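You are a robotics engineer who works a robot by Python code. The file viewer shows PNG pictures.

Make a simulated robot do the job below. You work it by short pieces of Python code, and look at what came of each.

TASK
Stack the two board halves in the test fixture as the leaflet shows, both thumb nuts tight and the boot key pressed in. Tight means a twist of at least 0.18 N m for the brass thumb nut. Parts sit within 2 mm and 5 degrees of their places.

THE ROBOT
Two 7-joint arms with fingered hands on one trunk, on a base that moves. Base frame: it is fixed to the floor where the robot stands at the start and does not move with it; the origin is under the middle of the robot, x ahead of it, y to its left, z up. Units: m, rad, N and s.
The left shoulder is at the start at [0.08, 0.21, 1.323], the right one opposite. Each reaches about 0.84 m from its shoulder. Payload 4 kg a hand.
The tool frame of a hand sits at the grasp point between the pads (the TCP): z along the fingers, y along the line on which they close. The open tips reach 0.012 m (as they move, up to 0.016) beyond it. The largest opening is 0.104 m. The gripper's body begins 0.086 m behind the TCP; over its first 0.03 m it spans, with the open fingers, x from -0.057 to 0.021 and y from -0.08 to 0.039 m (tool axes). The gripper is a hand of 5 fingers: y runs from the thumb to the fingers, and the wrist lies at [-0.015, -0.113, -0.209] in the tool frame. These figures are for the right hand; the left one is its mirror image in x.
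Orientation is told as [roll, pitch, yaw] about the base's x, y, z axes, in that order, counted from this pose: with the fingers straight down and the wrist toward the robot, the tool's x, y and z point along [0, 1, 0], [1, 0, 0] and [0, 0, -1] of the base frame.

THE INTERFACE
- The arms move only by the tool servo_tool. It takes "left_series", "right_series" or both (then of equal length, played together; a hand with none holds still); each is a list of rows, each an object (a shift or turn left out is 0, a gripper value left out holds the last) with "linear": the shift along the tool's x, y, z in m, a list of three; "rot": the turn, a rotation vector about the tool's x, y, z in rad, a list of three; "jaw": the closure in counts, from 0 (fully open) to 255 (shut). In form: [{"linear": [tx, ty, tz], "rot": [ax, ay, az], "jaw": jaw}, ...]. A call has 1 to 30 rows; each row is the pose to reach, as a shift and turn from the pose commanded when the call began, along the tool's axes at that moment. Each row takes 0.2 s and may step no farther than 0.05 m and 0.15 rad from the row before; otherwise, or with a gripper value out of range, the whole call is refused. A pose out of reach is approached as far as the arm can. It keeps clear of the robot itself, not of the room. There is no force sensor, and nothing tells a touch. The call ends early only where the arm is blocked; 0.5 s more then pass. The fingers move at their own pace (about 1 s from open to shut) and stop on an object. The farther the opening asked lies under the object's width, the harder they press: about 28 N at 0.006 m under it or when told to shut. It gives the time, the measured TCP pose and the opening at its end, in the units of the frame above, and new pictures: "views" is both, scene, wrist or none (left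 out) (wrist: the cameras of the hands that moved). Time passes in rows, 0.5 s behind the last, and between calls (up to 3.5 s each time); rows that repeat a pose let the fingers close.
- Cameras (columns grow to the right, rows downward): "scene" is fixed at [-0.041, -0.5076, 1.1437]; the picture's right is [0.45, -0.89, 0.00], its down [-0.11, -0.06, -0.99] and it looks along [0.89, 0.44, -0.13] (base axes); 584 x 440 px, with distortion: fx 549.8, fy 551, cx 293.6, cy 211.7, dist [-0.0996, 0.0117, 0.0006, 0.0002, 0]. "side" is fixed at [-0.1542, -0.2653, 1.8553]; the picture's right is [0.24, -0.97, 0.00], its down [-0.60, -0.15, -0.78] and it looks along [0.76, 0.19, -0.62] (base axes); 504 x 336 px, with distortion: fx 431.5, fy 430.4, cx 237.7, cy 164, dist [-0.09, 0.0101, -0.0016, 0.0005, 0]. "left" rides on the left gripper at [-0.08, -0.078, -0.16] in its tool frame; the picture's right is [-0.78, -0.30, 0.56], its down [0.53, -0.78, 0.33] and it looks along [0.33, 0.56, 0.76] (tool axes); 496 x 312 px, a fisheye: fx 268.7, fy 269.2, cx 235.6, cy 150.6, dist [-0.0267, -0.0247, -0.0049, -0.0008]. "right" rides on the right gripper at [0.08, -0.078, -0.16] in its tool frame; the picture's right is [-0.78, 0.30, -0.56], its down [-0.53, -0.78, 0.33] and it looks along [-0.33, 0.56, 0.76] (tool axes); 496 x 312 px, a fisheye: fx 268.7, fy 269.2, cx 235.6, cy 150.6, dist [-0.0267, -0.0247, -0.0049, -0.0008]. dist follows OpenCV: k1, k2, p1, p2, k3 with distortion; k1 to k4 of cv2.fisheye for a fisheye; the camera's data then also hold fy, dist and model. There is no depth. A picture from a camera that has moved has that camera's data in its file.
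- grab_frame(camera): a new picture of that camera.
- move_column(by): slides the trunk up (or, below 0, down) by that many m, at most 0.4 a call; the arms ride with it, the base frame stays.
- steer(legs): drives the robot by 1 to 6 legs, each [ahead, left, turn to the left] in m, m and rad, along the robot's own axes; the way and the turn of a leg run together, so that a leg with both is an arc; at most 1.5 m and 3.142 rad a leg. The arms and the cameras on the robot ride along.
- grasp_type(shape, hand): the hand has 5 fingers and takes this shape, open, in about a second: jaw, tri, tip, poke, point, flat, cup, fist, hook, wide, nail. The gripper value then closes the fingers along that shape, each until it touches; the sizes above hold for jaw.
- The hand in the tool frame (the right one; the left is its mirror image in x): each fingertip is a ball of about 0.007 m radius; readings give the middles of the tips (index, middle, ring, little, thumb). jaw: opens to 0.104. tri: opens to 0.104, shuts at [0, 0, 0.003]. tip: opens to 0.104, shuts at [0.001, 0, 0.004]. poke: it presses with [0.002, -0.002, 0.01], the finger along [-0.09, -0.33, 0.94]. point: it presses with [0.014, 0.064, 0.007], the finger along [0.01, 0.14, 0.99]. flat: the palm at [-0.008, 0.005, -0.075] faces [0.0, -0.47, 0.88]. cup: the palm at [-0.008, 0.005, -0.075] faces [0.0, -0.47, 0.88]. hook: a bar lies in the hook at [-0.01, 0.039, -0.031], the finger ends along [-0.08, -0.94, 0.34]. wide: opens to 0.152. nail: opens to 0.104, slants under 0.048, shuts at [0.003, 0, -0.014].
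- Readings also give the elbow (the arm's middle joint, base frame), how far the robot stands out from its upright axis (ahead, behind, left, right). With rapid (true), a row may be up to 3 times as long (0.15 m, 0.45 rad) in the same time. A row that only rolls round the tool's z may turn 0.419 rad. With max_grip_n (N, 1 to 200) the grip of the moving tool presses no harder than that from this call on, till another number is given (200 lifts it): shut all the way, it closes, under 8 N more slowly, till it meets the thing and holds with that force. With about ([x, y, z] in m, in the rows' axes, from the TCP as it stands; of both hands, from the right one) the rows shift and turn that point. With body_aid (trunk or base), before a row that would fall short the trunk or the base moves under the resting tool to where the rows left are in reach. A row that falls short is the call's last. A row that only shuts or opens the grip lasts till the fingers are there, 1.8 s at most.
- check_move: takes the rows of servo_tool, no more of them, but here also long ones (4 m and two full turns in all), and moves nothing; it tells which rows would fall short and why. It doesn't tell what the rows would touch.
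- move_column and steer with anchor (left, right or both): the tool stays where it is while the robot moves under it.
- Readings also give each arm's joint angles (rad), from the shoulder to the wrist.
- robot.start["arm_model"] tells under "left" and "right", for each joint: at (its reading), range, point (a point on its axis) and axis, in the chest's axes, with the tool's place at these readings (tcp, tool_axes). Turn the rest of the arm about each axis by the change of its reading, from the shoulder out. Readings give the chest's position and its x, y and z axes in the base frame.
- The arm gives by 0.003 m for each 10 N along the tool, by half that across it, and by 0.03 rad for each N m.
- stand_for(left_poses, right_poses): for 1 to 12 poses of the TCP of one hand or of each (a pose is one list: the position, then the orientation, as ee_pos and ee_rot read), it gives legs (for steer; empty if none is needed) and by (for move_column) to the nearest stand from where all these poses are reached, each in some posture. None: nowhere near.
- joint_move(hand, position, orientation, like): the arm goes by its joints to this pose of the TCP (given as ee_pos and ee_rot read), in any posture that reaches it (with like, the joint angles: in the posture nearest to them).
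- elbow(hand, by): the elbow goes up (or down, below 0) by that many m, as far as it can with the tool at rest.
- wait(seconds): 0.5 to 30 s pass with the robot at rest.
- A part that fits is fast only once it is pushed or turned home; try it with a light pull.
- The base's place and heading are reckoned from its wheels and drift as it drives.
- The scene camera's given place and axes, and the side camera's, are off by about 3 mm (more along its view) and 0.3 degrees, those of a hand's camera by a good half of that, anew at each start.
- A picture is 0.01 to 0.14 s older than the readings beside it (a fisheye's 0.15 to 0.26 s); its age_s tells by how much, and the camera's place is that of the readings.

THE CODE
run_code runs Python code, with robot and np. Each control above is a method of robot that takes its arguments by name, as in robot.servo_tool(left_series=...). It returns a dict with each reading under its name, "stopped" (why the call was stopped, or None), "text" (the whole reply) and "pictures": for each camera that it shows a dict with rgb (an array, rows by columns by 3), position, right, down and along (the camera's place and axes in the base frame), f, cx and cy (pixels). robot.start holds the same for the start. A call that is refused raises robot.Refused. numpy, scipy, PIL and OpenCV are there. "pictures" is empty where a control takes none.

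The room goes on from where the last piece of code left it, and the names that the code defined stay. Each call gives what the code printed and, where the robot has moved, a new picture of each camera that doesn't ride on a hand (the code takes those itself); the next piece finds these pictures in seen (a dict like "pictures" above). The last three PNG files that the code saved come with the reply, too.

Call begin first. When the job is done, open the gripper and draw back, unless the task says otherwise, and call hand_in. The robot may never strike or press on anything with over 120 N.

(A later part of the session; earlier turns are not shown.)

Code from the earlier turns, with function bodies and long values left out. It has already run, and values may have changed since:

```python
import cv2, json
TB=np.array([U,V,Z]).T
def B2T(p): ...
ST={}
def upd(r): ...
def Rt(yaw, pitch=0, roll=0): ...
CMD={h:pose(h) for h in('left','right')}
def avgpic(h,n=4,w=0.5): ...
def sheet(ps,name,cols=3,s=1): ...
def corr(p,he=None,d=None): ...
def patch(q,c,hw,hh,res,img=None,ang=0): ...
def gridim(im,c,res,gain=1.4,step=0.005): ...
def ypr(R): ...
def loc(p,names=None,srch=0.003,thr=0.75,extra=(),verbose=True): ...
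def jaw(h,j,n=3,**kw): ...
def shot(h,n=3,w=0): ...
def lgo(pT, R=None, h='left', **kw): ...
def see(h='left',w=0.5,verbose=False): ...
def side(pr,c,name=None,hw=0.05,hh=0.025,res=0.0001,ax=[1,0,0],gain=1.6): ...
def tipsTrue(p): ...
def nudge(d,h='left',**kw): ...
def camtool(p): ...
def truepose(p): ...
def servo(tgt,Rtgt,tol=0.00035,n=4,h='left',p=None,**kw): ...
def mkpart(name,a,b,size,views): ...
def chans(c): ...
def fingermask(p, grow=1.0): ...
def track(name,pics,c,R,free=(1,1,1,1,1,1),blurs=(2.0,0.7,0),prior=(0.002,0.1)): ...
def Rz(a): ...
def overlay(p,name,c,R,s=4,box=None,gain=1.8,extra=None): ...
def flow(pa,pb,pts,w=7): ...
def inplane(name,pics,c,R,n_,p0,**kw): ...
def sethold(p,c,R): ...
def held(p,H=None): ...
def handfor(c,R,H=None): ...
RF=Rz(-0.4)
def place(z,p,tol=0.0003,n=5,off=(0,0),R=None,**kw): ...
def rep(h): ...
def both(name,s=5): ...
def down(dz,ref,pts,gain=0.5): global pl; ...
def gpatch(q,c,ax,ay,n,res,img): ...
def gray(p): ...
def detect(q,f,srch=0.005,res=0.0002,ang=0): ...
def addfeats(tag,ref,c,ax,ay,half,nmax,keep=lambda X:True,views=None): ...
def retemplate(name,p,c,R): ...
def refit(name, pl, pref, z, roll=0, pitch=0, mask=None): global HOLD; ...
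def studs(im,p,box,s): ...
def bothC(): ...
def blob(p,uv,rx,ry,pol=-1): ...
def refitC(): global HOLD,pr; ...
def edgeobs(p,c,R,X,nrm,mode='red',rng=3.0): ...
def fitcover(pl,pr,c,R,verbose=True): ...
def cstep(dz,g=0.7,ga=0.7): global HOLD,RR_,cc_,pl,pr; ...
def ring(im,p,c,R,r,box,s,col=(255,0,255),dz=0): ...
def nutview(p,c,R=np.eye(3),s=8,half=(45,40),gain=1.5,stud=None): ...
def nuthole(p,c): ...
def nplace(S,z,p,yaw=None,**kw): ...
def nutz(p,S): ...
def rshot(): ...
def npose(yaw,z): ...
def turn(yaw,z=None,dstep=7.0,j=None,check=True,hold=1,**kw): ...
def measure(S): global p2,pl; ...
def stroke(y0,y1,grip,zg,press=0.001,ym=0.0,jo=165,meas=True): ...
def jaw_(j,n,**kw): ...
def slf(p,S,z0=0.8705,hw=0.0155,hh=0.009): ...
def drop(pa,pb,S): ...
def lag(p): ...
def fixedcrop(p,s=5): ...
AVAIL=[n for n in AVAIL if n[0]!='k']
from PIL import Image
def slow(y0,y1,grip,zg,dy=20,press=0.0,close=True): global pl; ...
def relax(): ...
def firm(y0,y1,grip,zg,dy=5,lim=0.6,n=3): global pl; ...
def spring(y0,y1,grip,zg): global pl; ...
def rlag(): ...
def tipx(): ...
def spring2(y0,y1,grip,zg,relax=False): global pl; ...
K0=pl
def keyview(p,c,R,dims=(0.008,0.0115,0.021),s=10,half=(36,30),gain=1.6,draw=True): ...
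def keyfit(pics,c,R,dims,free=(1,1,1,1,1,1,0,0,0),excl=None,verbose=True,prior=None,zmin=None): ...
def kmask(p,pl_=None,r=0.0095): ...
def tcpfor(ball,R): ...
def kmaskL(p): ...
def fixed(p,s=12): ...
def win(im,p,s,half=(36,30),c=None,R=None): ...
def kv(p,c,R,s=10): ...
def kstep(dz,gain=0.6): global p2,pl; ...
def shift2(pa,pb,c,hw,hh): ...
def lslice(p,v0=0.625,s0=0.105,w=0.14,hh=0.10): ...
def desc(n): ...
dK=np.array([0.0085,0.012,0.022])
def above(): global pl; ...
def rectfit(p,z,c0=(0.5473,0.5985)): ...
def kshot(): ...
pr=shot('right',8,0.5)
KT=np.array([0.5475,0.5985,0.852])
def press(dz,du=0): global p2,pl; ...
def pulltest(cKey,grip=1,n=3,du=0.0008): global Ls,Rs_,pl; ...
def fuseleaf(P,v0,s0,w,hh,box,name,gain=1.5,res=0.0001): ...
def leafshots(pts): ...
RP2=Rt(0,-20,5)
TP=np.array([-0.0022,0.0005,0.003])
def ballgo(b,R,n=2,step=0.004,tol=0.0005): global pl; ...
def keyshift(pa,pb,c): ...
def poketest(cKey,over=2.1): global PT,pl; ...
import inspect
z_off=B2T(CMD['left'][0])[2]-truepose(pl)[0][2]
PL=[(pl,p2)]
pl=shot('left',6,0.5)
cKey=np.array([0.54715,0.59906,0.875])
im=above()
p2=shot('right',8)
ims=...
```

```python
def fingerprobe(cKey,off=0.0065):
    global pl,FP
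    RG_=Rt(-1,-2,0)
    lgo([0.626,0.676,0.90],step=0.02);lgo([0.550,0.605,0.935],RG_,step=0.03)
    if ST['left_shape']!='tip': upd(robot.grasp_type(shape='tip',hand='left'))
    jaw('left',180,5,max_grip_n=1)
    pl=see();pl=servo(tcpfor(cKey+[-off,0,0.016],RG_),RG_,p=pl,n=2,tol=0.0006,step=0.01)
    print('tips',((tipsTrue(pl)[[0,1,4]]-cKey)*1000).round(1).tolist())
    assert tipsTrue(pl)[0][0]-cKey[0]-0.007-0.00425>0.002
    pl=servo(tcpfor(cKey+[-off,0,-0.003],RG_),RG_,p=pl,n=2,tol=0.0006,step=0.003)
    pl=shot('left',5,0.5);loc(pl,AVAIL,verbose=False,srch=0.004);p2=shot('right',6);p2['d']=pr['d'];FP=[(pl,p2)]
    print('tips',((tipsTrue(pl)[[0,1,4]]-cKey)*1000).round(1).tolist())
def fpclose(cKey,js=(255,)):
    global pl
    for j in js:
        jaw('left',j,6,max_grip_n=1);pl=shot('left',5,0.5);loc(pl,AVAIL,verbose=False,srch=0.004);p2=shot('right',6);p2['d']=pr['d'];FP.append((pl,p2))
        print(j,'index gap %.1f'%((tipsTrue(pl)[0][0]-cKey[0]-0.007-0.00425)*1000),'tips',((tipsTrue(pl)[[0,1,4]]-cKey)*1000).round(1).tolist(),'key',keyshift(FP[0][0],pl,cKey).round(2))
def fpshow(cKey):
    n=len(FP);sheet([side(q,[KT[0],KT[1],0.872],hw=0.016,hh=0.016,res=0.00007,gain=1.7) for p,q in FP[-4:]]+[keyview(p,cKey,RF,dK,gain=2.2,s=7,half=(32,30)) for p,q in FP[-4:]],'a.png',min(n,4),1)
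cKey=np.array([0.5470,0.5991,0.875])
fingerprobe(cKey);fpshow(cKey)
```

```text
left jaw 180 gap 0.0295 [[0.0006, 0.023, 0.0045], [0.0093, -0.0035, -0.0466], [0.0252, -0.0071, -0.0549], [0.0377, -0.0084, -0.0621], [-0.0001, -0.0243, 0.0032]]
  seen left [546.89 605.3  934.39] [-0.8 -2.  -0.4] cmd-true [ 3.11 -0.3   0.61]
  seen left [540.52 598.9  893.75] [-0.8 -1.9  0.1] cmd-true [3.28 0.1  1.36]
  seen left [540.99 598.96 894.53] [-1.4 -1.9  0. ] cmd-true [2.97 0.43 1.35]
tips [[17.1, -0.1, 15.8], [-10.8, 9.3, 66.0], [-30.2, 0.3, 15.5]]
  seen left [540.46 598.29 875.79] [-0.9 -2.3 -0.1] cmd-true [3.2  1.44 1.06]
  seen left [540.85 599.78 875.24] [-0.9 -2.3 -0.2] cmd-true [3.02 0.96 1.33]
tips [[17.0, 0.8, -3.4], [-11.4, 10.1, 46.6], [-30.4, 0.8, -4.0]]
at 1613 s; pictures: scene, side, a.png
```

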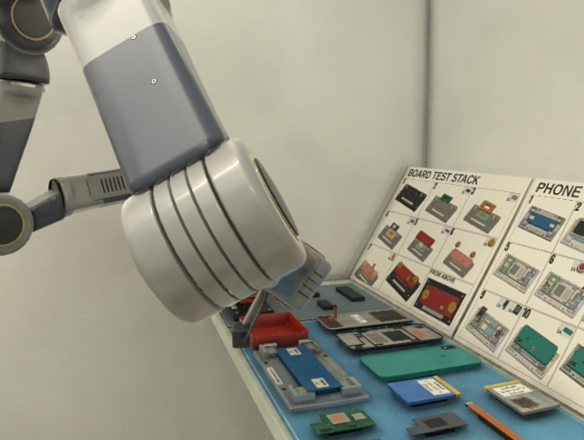

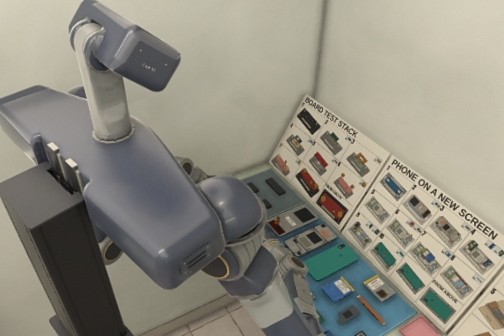

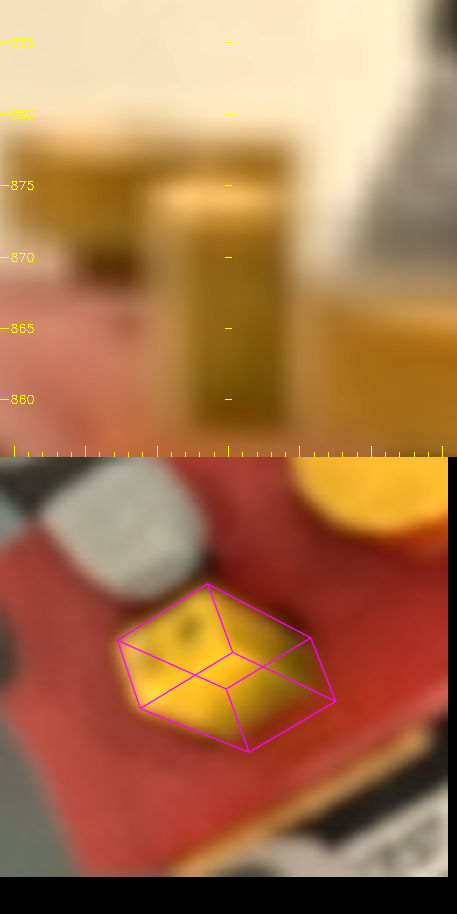

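```python
fpclose(cKey,(196,204,212,220));fpshow(cKey)
jaw('left',180,5,max_grip_n=1);pl=shot('left',5,0.5);loc(pl,AVAIL,verbose=False,srch=0.004);print('after',keyshift(FP[0][0],pl,cKey).round(2))
```

```text
left jaw 196 gap 0.0219 [[0.0002, 0.0195, 0.0045], [0.0093, -0.0044, -0.0479], [0.0255, -0.0069, -0.0561], [0.0361, -0.0084, -0.0614], [0.0001, -0.0198, 0.0027]]
196 index gap 2.2 tips [[13.5, 0.4, -3.5], [-11.3, 10.2, 46.9], [-25.9, 1.0, -3.3]] key [0.06 0.09 0.99]
left jaw 204 gap 0.0188 [[-0.0003, 0.0179, 0.005], [0.0094, -0.0034, -0.0469], [0.0247, -0.0065, -0.0548], [0.0361, -0.0084, -0.0614], [0.0007, -0.0177, 0.0031]]
204 index gap 0.6 tips [[11.9, -0.0, -4.1], [-11.3, 10.2, 46.9], [-23.8, 1.5, -3.6]] key [-0.11 -0.01  0.99]
left jaw 212 gap 0.0161 [[0.0001, 0.0155, 0.0039], [0.0094, -0.0034, -0.0469], [0.0247, -0.0065, -0.0548], [0.0361, -0.0084, -0.0614], [-0.0005, -0.0164, 0.0027]]
212 index gap -1.8 tips [[9.4, 0.4, -3.1], [-11.3, 10.2, 46.9], [-22.5, 0.3, -3.1]] key [-1.1   0.37  0.97]
left jaw 220 gap 0.0128 [[-0.0007, 0.0138, 0.0043], [0.0094, -0.0034, -0.0469], [0.0247, -0.0065, -0.0548], [0.0361, -0.0084, -0.0614], [0.0001, -0.0148, 0.0032]]
220 index gap -3.5 tips [[7.8, -0.4, -3.5], [-11.3, 10.2, 46.9], [-20.8, 0.9, -3.6]] key [-3.13  0.19  0.92]
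left jaw 180 gap 0.027 [[-0.0002, 0.022, 0.0041], [0.0094, -0.0034, -0.0469], [0.0247, -0.0065, -0.0548], [0.0361, -0.0084, -0.0614], [0.0005, -0.023, 0.0031]]
after [ 1.02 -0.1   0.99]
at 1623 s; pictures: scene, side, a.png
```

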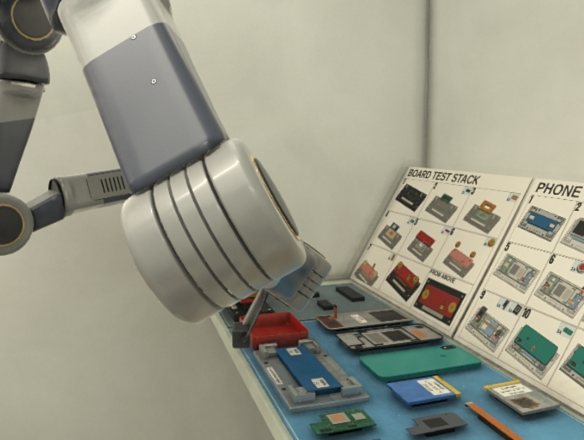

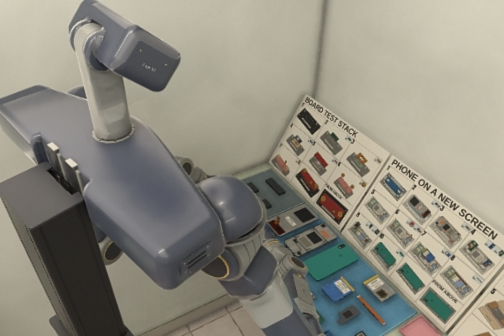

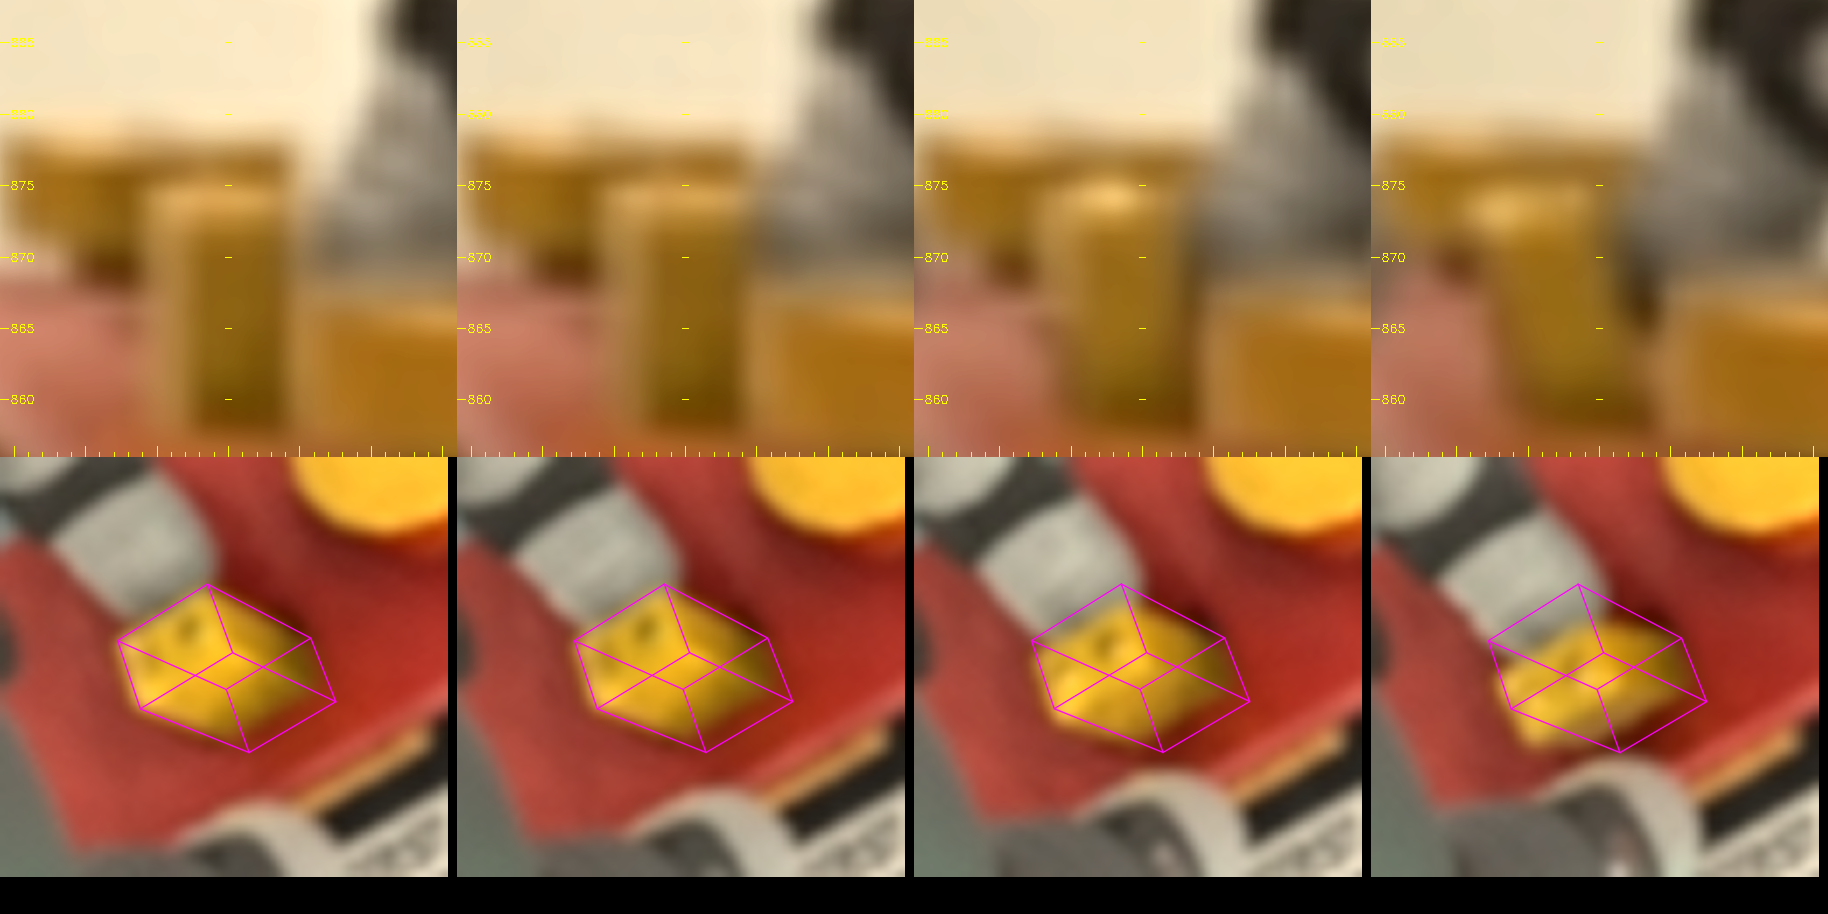

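```python
nudge([0,0,25],step=0.004);nudge([0,0,20],step=0.01)
upd(robot.grasp_type(shape='poke',hand='left'))
im=above();Image.fromarray(im).save('a.png');KW10=pl
```

```text
[0.5452 0.6001 1.0178]
  top face at u 547.94 v 598.98 yaw -0.14 size 8.41 x 12.15
at 1631 s; pictures: scene, side, a.png
```

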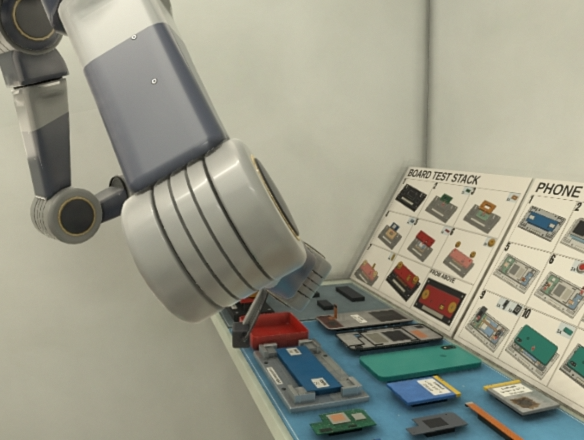

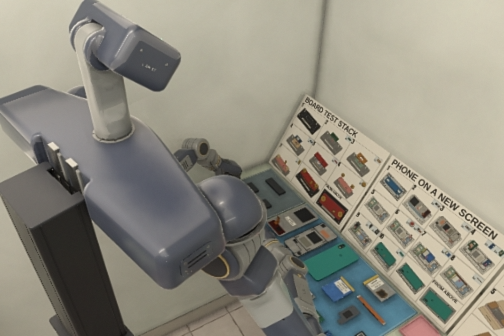

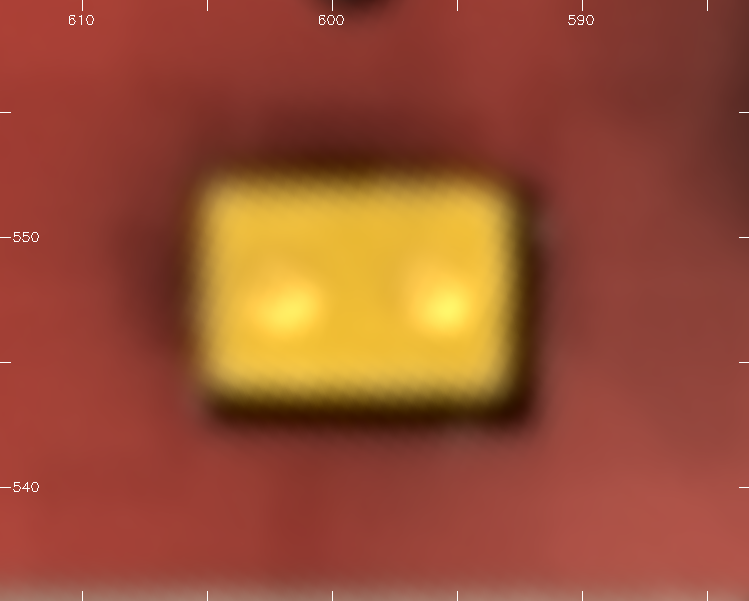

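```python
def padpress(cKey,F=20,du=-0.3,off=(0.0,0.0)):
    global pl,p2,ims,PL,z_off
    lgo([0.626,0.676,0.90],step=0.02);lgo([0.555,0.605,0.915],RP2,step=0.03)
    assert ST['left_shape']=='poke'
    o=np.array([off[0],off[1],0])
    ballgo(cKey+o+[0,0,0.018],RP2,2,0.01);ballgo(cKey+o+[0,0,0.0105],RP2,3,0.003,tol=0.0004)
    t,R=truepose(pl);print('ball',((t+(TB.T@R)@TP-cKey)*1000).round(2))
    pl=shot('left',5,0.5);loc(pl,AVAIL,verbose=False,srch=0.004);p2=shot('right',8);p2['d']=pr['d']
    z_off=B2T(CMD['left'][0])[2]-truepose(pl)[0][2]
    ims=[side(p2,[KT[0],KT[1],0.873],hw=0.014,hh=0.018,res=0.00006,gain=1.6)];PL=[(pl,p2)];path=[B2T(CMD['left'][0])]
    g=0
    for i in range(12):
        g,T=press(2.0 if i<2 else 1.5,du if i>=2 else 0);path.append(B2T(CMD['left'][0]))
        if g>F*0.0003: break
    upd(robot.wait(seconds=1.0))
    lgo(path[0]+[0,0,0.003],via=[(q,CMD['left'][1]) for q in path[-2::-1]],step=0.002)
    pl=shot('left',5,0.5);loc(pl,AVAIL,verbose=False,srch=0.004);p2=shot('right',8);p2['d']=pr['d']
    ims.append(side(p2,[KT[0],KT[1],0.873],hw=0.014,hh=0.018,res=0.00006,gain=1.6));PL.append((pl,p2))
    sheet(ims,'b.png',4,0.8) if False else sheet([cv2.resize(np.array(i),None,fx=0.8,fy=0.8) for i in ims],'b.png',5,1)
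    nudge([0,0,15],step=0.005)
cKey=np.array([0.5479,0.5990,0.875])
padpress(cKey,off=(-0.0004,0))
im=above();Image.fromarray(im).save('a.png');KW11=pl
```

```text
seen left [552.93 604.47 914.17] [  0.1 -20.1   4.7] cmd-true [2.07 0.53 0.83]
  seen left [545.9  601.24 895.91] [ -0.  -20.1   5.2] cmd-true [2.11 0.22 0.74]
  seen left [545.95 601.37 896.09] [ -0.  -20.1   5.2] cmd-true [2.06 0.09 0.56]
  seen left [546.3  600.46 888.62] [  0.1 -19.9   4.6] cmd-true [1.71 0.56 0.26]
  seen left [545.35 600.84 887.67] [ -0.1 -20.    5.2] cmd-true [2.3  0.65 0.9 ]
  seen left [546.04 600.83 888.5 ] [ -0.1 -20.    5.1] cmd-true [2.2  0.75 0.72]
ball [-0.31 -0.09 10.67]
cmd 887.2 tcp [545.8 600.8 886.6] tip [545.9 599.5 883.4] give 0.1 mm ~ 0 N [-0.0016, -0.001, 0.003] chest [0.001, -0.0009, 1.0]
cmd 885.2 tcp [545.6 600.4 884.7] tip [547.3 598.9 882. ] give 0.2 mm ~ 1 N [-0.0017, 0.0007, 0.0029] chest [0.001, -0.0009, 1.0]
cmd 883.7 tcp [545.8 600.4 884.3] tip [547.5 598.9 881.7] give 1.3 mm ~ 4 N [-0.0017, 0.0007, 0.0029] chest [0.0006, -0.0009, 1.0]
cmd 882.2 tcp [545.6 600.5 884.4] tip [547.4 599.1 881.8] give 2.9 mm ~ 10 N [-0.0017, 0.0007, 0.0029] chest [0.0003, -0.001, 1.0]
cmd 880.7 tcp [545.1 600.3 882.8] tip [549.5 598.6 881.1] give 2.8 mm ~ 9 N [-0.0019, 0.0035, 0.0029] chest [0.0005, -0.0008, 1.0]
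cmd 879.2 tcp [546.5 600.4 882.8] tip [548.  598.9 879.6] give 4.3 mm ~ 14 N [-0.0018, 0.0003, 0.0033] chest [0.0009, -0.0014, 1.0]
cmd 877.7 tcp [546.9 600.4 882.7] tip [548.2 598.3 880.3] give 5.7 mm ~ 19 N [-0.0024, 0.0004, 0.0025] chest [0.0007, -0.0015, 1.0]
cmd 876.2 tcp [547.2 600.6 882.4] tip [548.5 598.5 880. ] give 6.9 mm ~ 23 N [-0.0024, 0.0004, 0.0025] chest [0.0006, -0.0015, 1.0]
[0.5454 0.5999 1.0177]
  top face at u 547.22 v 599.28 yaw -0.72 size 8.45 x 12.29
at 1660 s; pictures: scene, side, b.png, a.png
```

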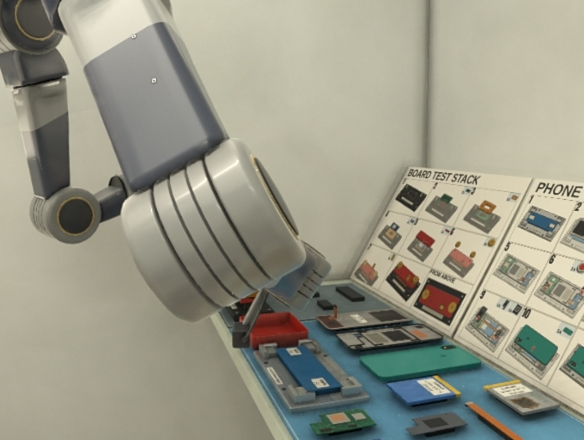

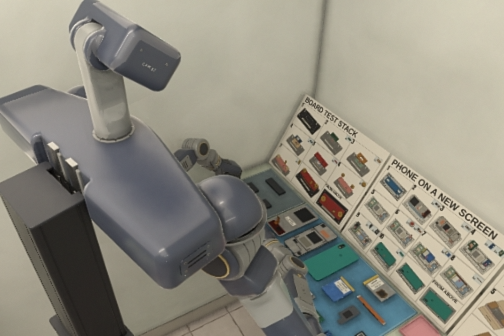

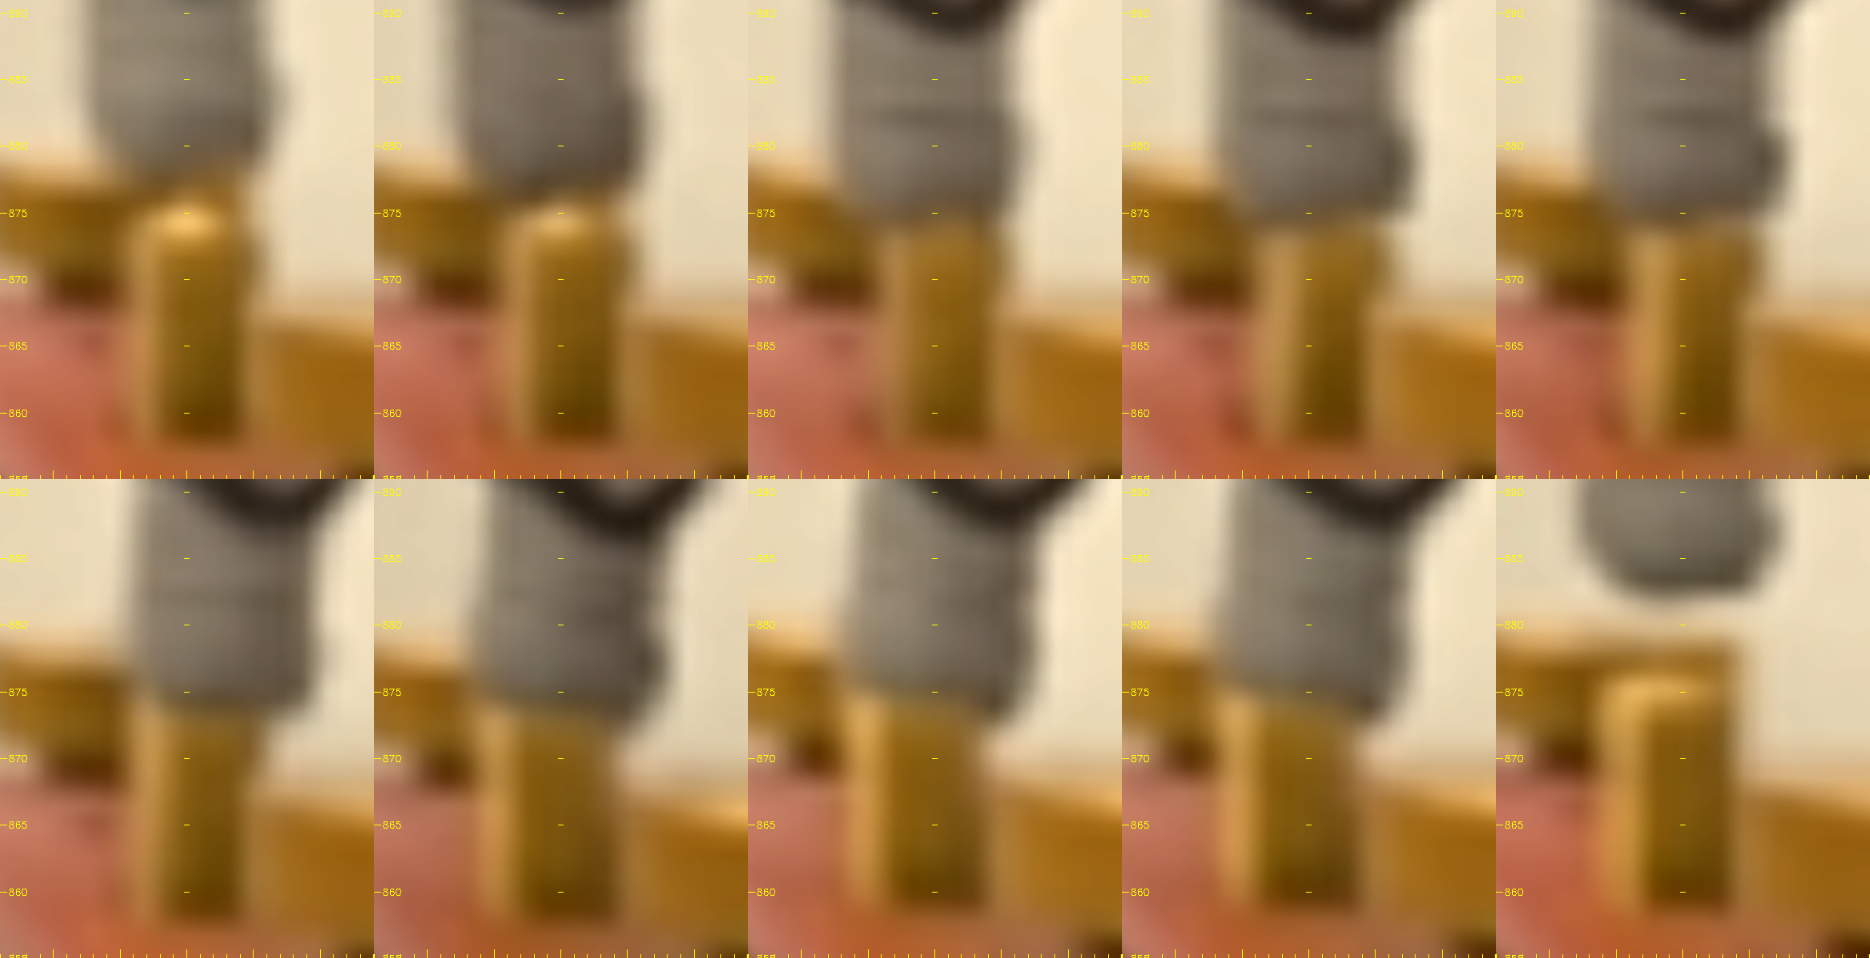

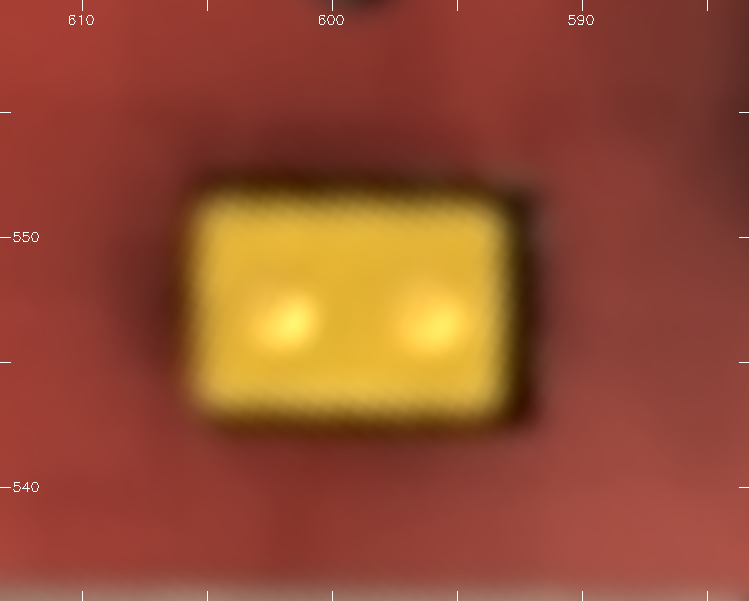

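```python
cKey=np.array([0.5472,0.5992,0.875])
fingerprobe(cKey)
fpclose(cKey,(196,204,212));fpshow(cKey)
```

```text
left jaw 180 gap 0.0302 [[-0.001, 0.0219, 0.0039], [0.0088, -0.0037, -0.0465], [0.0253, -0.0074, -0.0555], [0.0367, -0.0084, -0.0621], [0.0002, -0.0237, 0.0032]]
  seen left [547.49 604.92 934.49] [-0.8 -2.  -0.1] cmd-true [2.51 0.08 0.51]
  seen left [540.43 598.85 894.4 ] [-1.3 -2.  -0.2] cmd-true [2.96 0.63 0.62]
tips [[15.2, -1.9, 16.3], [-11.9, 8.7, 65.7], [-30.3, 0.4, 15.4]]
  seen left [540.92 598.75 875.33] [-0.8 -2.1  0.3] cmd-true [2.93 1.27 0.79]
  seen left [541.13 599.93 875.9 ] [-1.3 -1.9 -0.3] cmd-true [2.68 0.74 0.4 ]
tips [[15.9, -0.8, -2.3], [-11.1, 9.9, 47.2], [-29.7, 1.4, -3.1]]
left jaw 196 gap 0.022 [[-0.0003, 0.0187, 0.0038], [0.0088, -0.0037, -0.0465], [0.0253, -0.0074, -0.0555], [0.0371, -0.0084, -0.0621], [0.0006, -0.0195, 0.0027]]
196 index gap 1.5 tips [[12.7, 0.0, -2.3], [-11.1, 9.9, 47.2], [-25.5, 1.8, -2.5]] key [-0.04  0.1   1.  ]
left jaw 204 gap 0.0197 [[-0.0002, 0.0175, 0.0042], [0.0088, -0.0037, -0.0465], [0.0253, -0.0074, -0.0555], [0.0371, -0.0084, -0.0621], [-0.0009, -0.0184, 0.0027]]
204 index gap 0.3 tips [[11.5, 0.1, -2.7], [-11.1, 9.9, 47.2], [-24.4, 0.2, -2.4]] key [-0.07  0.07  0.99]
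left jaw 212 gap 0.0181 [[0.0002, 0.0154, 0.004], [0.0088, -0.0037, -0.0465], [0.0253, -0.0074, -0.0555], [0.0356, -0.0076, -0.062], [0.0003, -0.0171, 0.0028]]
212 index gap -1.8 tips [[9.5, 0.5, -2.6], [-11.1, 9.8, 47.2], [-23.0, 1.3, -2.4]] key [-0.49 -0.01  0.99]
at 1678 s; pictures: scene, side, a.png
```

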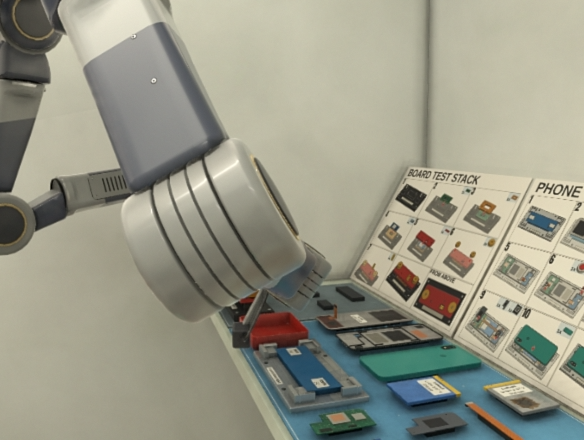

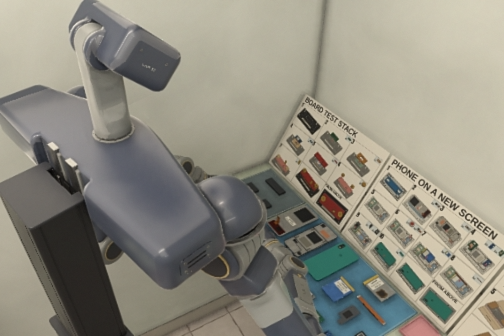

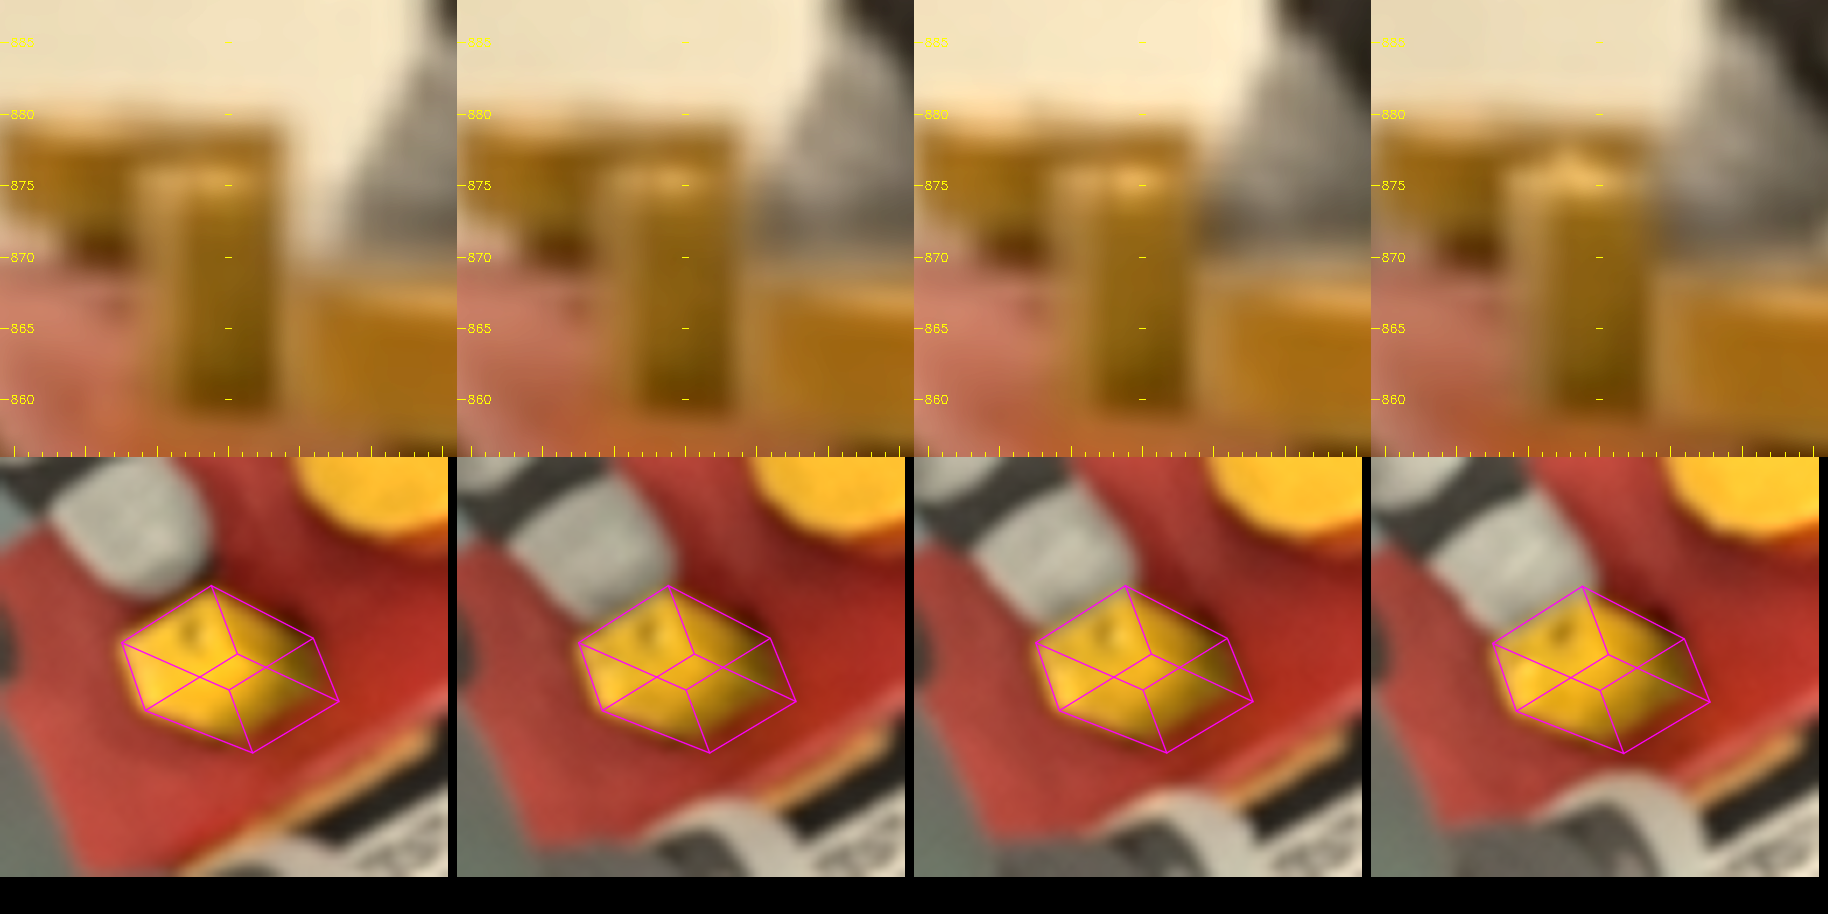

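```python
fpclose(cKey,(220,));fpshow(cKey)
```

```text
left jaw 220 gap 0.0162 [[-0.0001, 0.0141, 0.0042], [0.0077, -0.0037, -0.0474], [0.0253, -0.0074, -0.0555], [0.0362, -0.008, -0.0613], [-0.0004, -0.0145, 0.0033]]
220 index gap -3.1 tips [[8.1, 0.3, -2.8], [-11.2, 8.7, 48.1], [-20.5, 0.6, -2.9]] key [-3.2 -0.1 -1. ]
at 1680 s; pictures: scene, side, a.png
```

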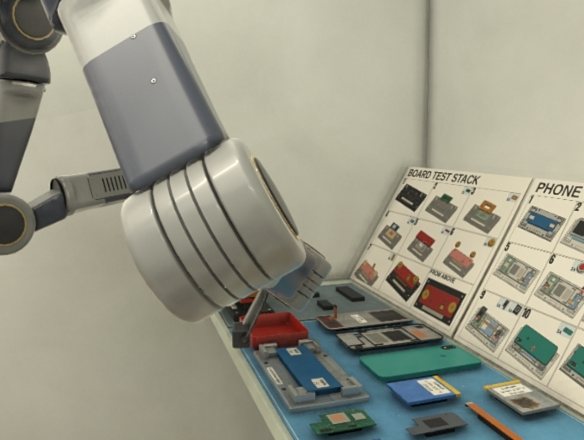

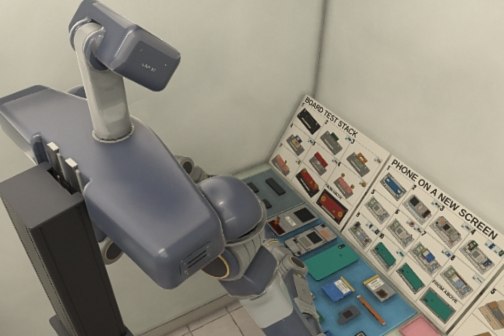

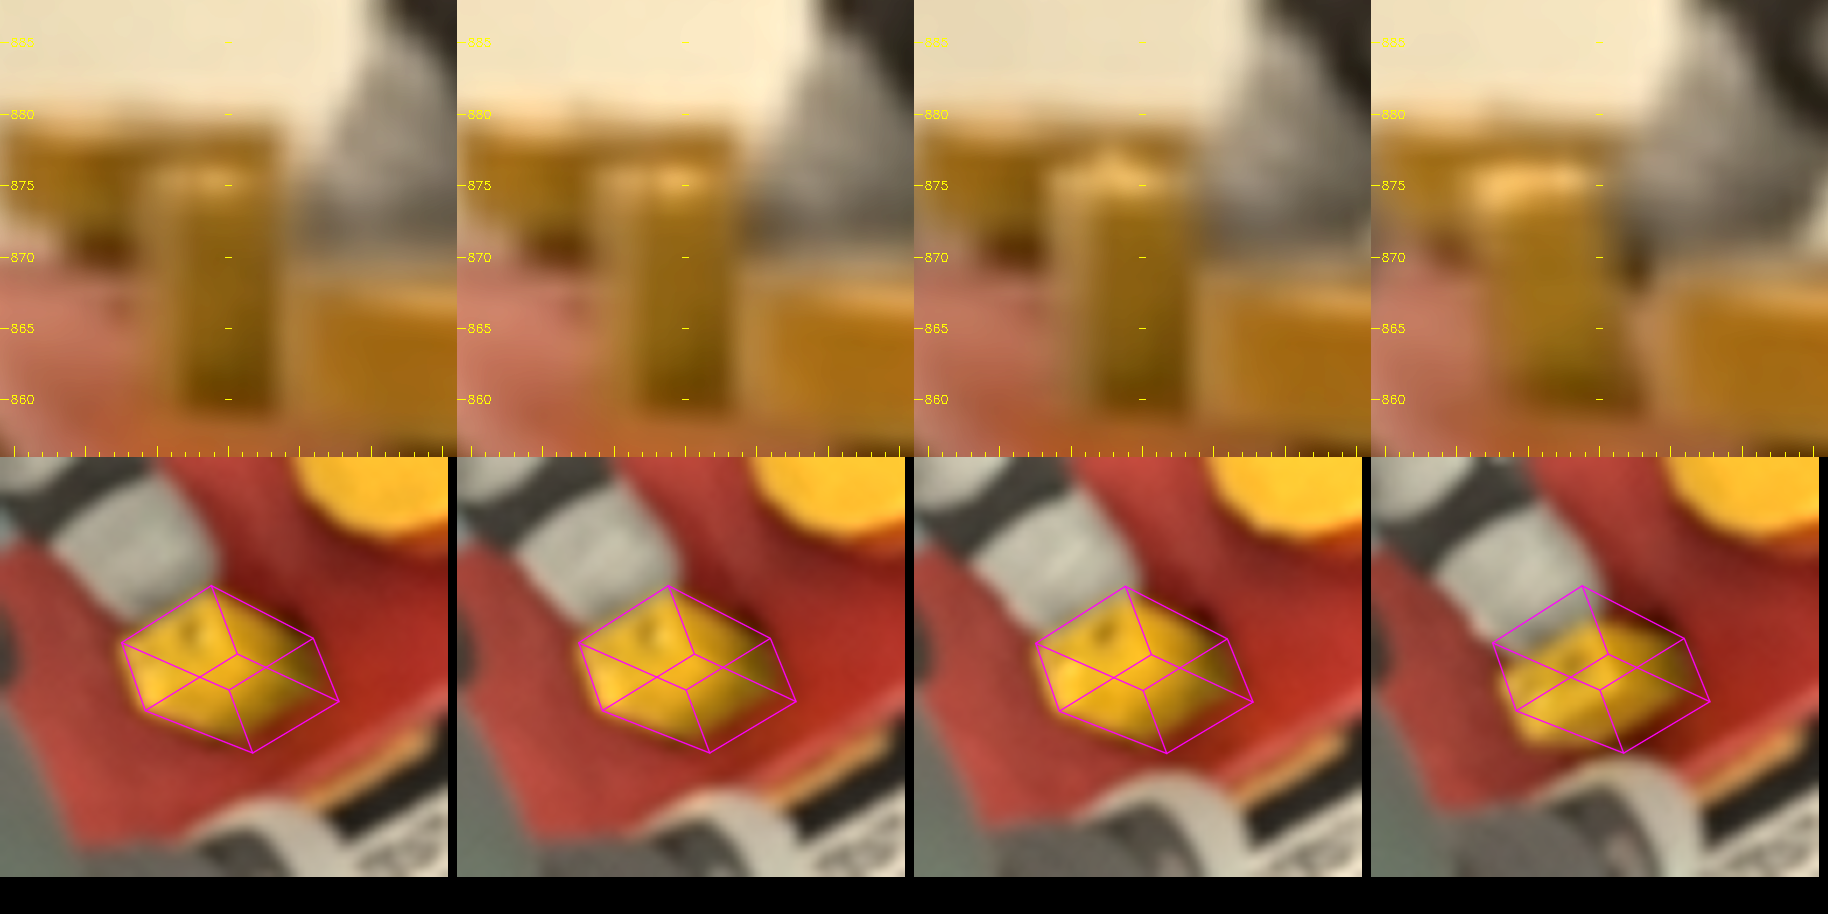

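```python
jaw('left',190,5,max_grip_n=1);pl=shot('left',5,0.5);loc(pl,AVAIL,verbose=False,srch=0.004);k=keyshift(FP[0][0],pl,cKey);print('after',k.round(2))
cK=cKey+[k[0]/1000,k[1]/1000,0]
RG_=Rt(-1,-2,0)
pl=servo(tcpfor(cK+[0.0003,0,-0.004],RG_),RG_,p=pl,n=3,tol=0.0004,step=0.002)
print(((tipsTrue(pl)[[0,4]]-cK)*1000).round(1))
jaw('left',255,8,max_grip_n=3);pl=see();print(((tipsTrue(pl)[[0,4]]-cK)*1000).round(1),keyshift(FP[0][0],pl,cKey).round(2))
p2=shot('right',6);p2['d']=pr['d'];FP=[FP[0],(pl,p2)]
nudge([0,0,1.5],step=0.001)
lgo(B2T(CMD['left'][0])+np.array([0.5472-cK[0],0.5982-cK[1],0]),Rt(3.5,-2,0),step=0.001,astep=0.03)
pl=see();p2=shot('right',6);p2['d']=pr['d'];FP.append((pl,p2));fpshow(cKey)
```

```text
left jaw 190 gap 0.0271 [[-0.0012, 0.0202, 0.0042], [0.0077, -0.0037, -0.0474], [0.0253, -0.0074, -0.0555], [0.0362, -0.008, -0.0613], [0.0002, -0.0217, 0.0025]]
after [ 0.4  -0.01  1.  ]
  seen left [547.94 599.04 874.37] [-0.9 -2.1  0.1] cmd-true [2.82 1.08 0.6 ]
[[ 20.7  -1.7  -4.1]
 [-21.2   0.4  -3.9]]
left jaw 255 gap 0.0035 [[-0.0009, 0.0104, 0.0049], [0.0076, -0.0042, -0.0525], [0.0249, -0.0064, -0.0603], [0.0357, -0.0073, -0.0658], [0.0007, -0.0088, 0.0028]]
  seen left [547.92 598.99 874.48] [-0.9 -2.1  0. ] cmd-true [2.83 1.12 0.5 ]
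[[10.9 -1.3 -5. ]
 [-8.4  0.6 -3.6]] [ 3.   0.5 -1. ]
  seen left [547.5  598.2  875.63] [ 3.3 -1.9 -0.1] cmd-true [2.86 0.92 0.85]
at 1689 s; pictures: scene, side, a.png
```

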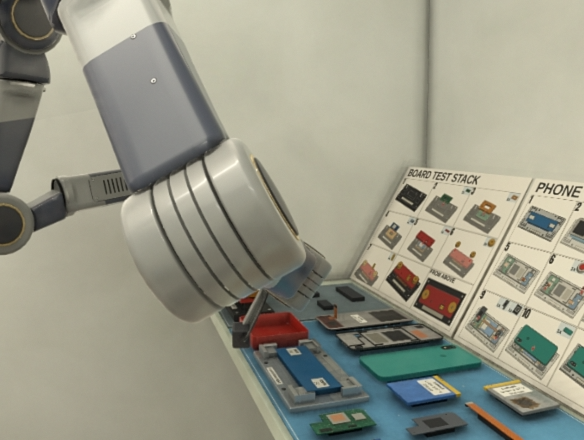

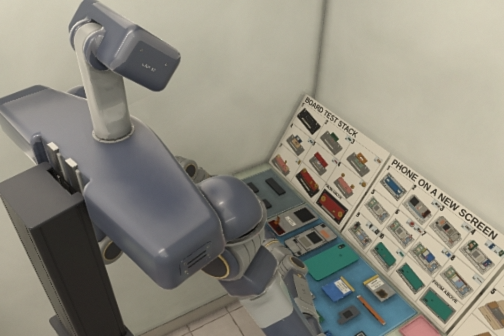

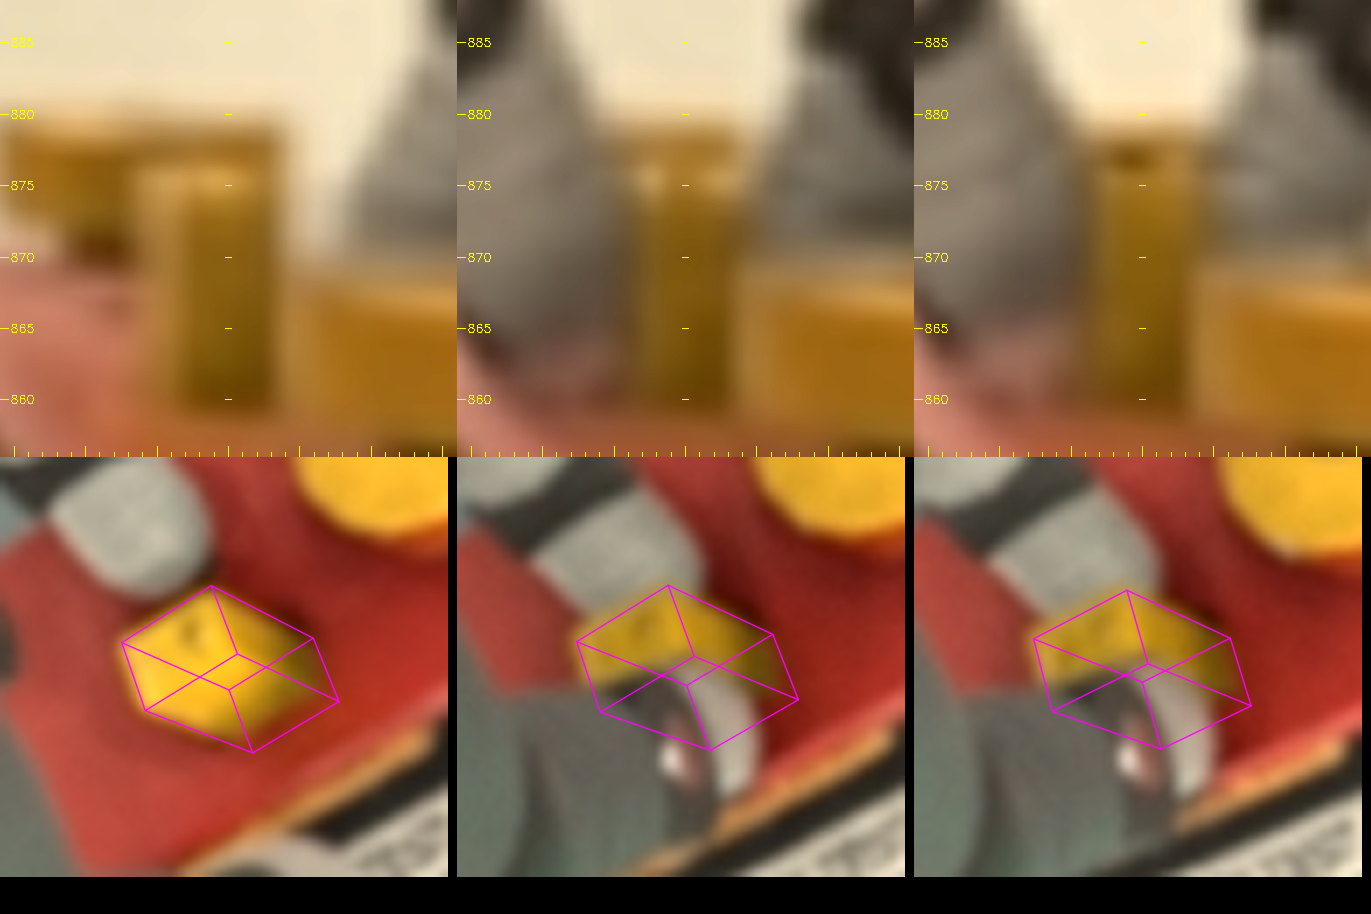

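```python
jaw('left',205,5,max_grip_n=3);pl=see();p2=shot('right',6);p2['d']=pr['d'];FP.append((pl,p2))
nudge([0,0,25],step=0.004);nudge([0,0,20],step=0.01)
upd(robot.grasp_type(shape='poke',hand='left'))
im=above();Image.fromarray(im).save('a.png');KW12=pl
p2=shot('right',8);p2['d']=pr['d'];side(p2,[KT[0],KT[1],0.870],'b.png',hw=0.014,hh=0.016,res=0.00006,gain=1.6);RK12=p2
```

```text
left jaw 205 gap 0.018 [[-0.0001, 0.0175, 0.0037], [0.009, -0.0042, -0.047], [0.0239, -0.0068, -0.0549], [0.0368, -0.008, -0.0617], [0.0004, -0.0177, 0.003]]
  seen left [547.41 597.77 875.92] [ 3.2 -1.9 -0.1] cmd-true [2.95 1.35 0.56]
[0.5458 0.6005 1.0187]
  top face at u 547.50 v 598.08 yaw 2.66 size 8.44 x 12.11
at 1700 s; pictures: scene, side, a.png, b.png
```

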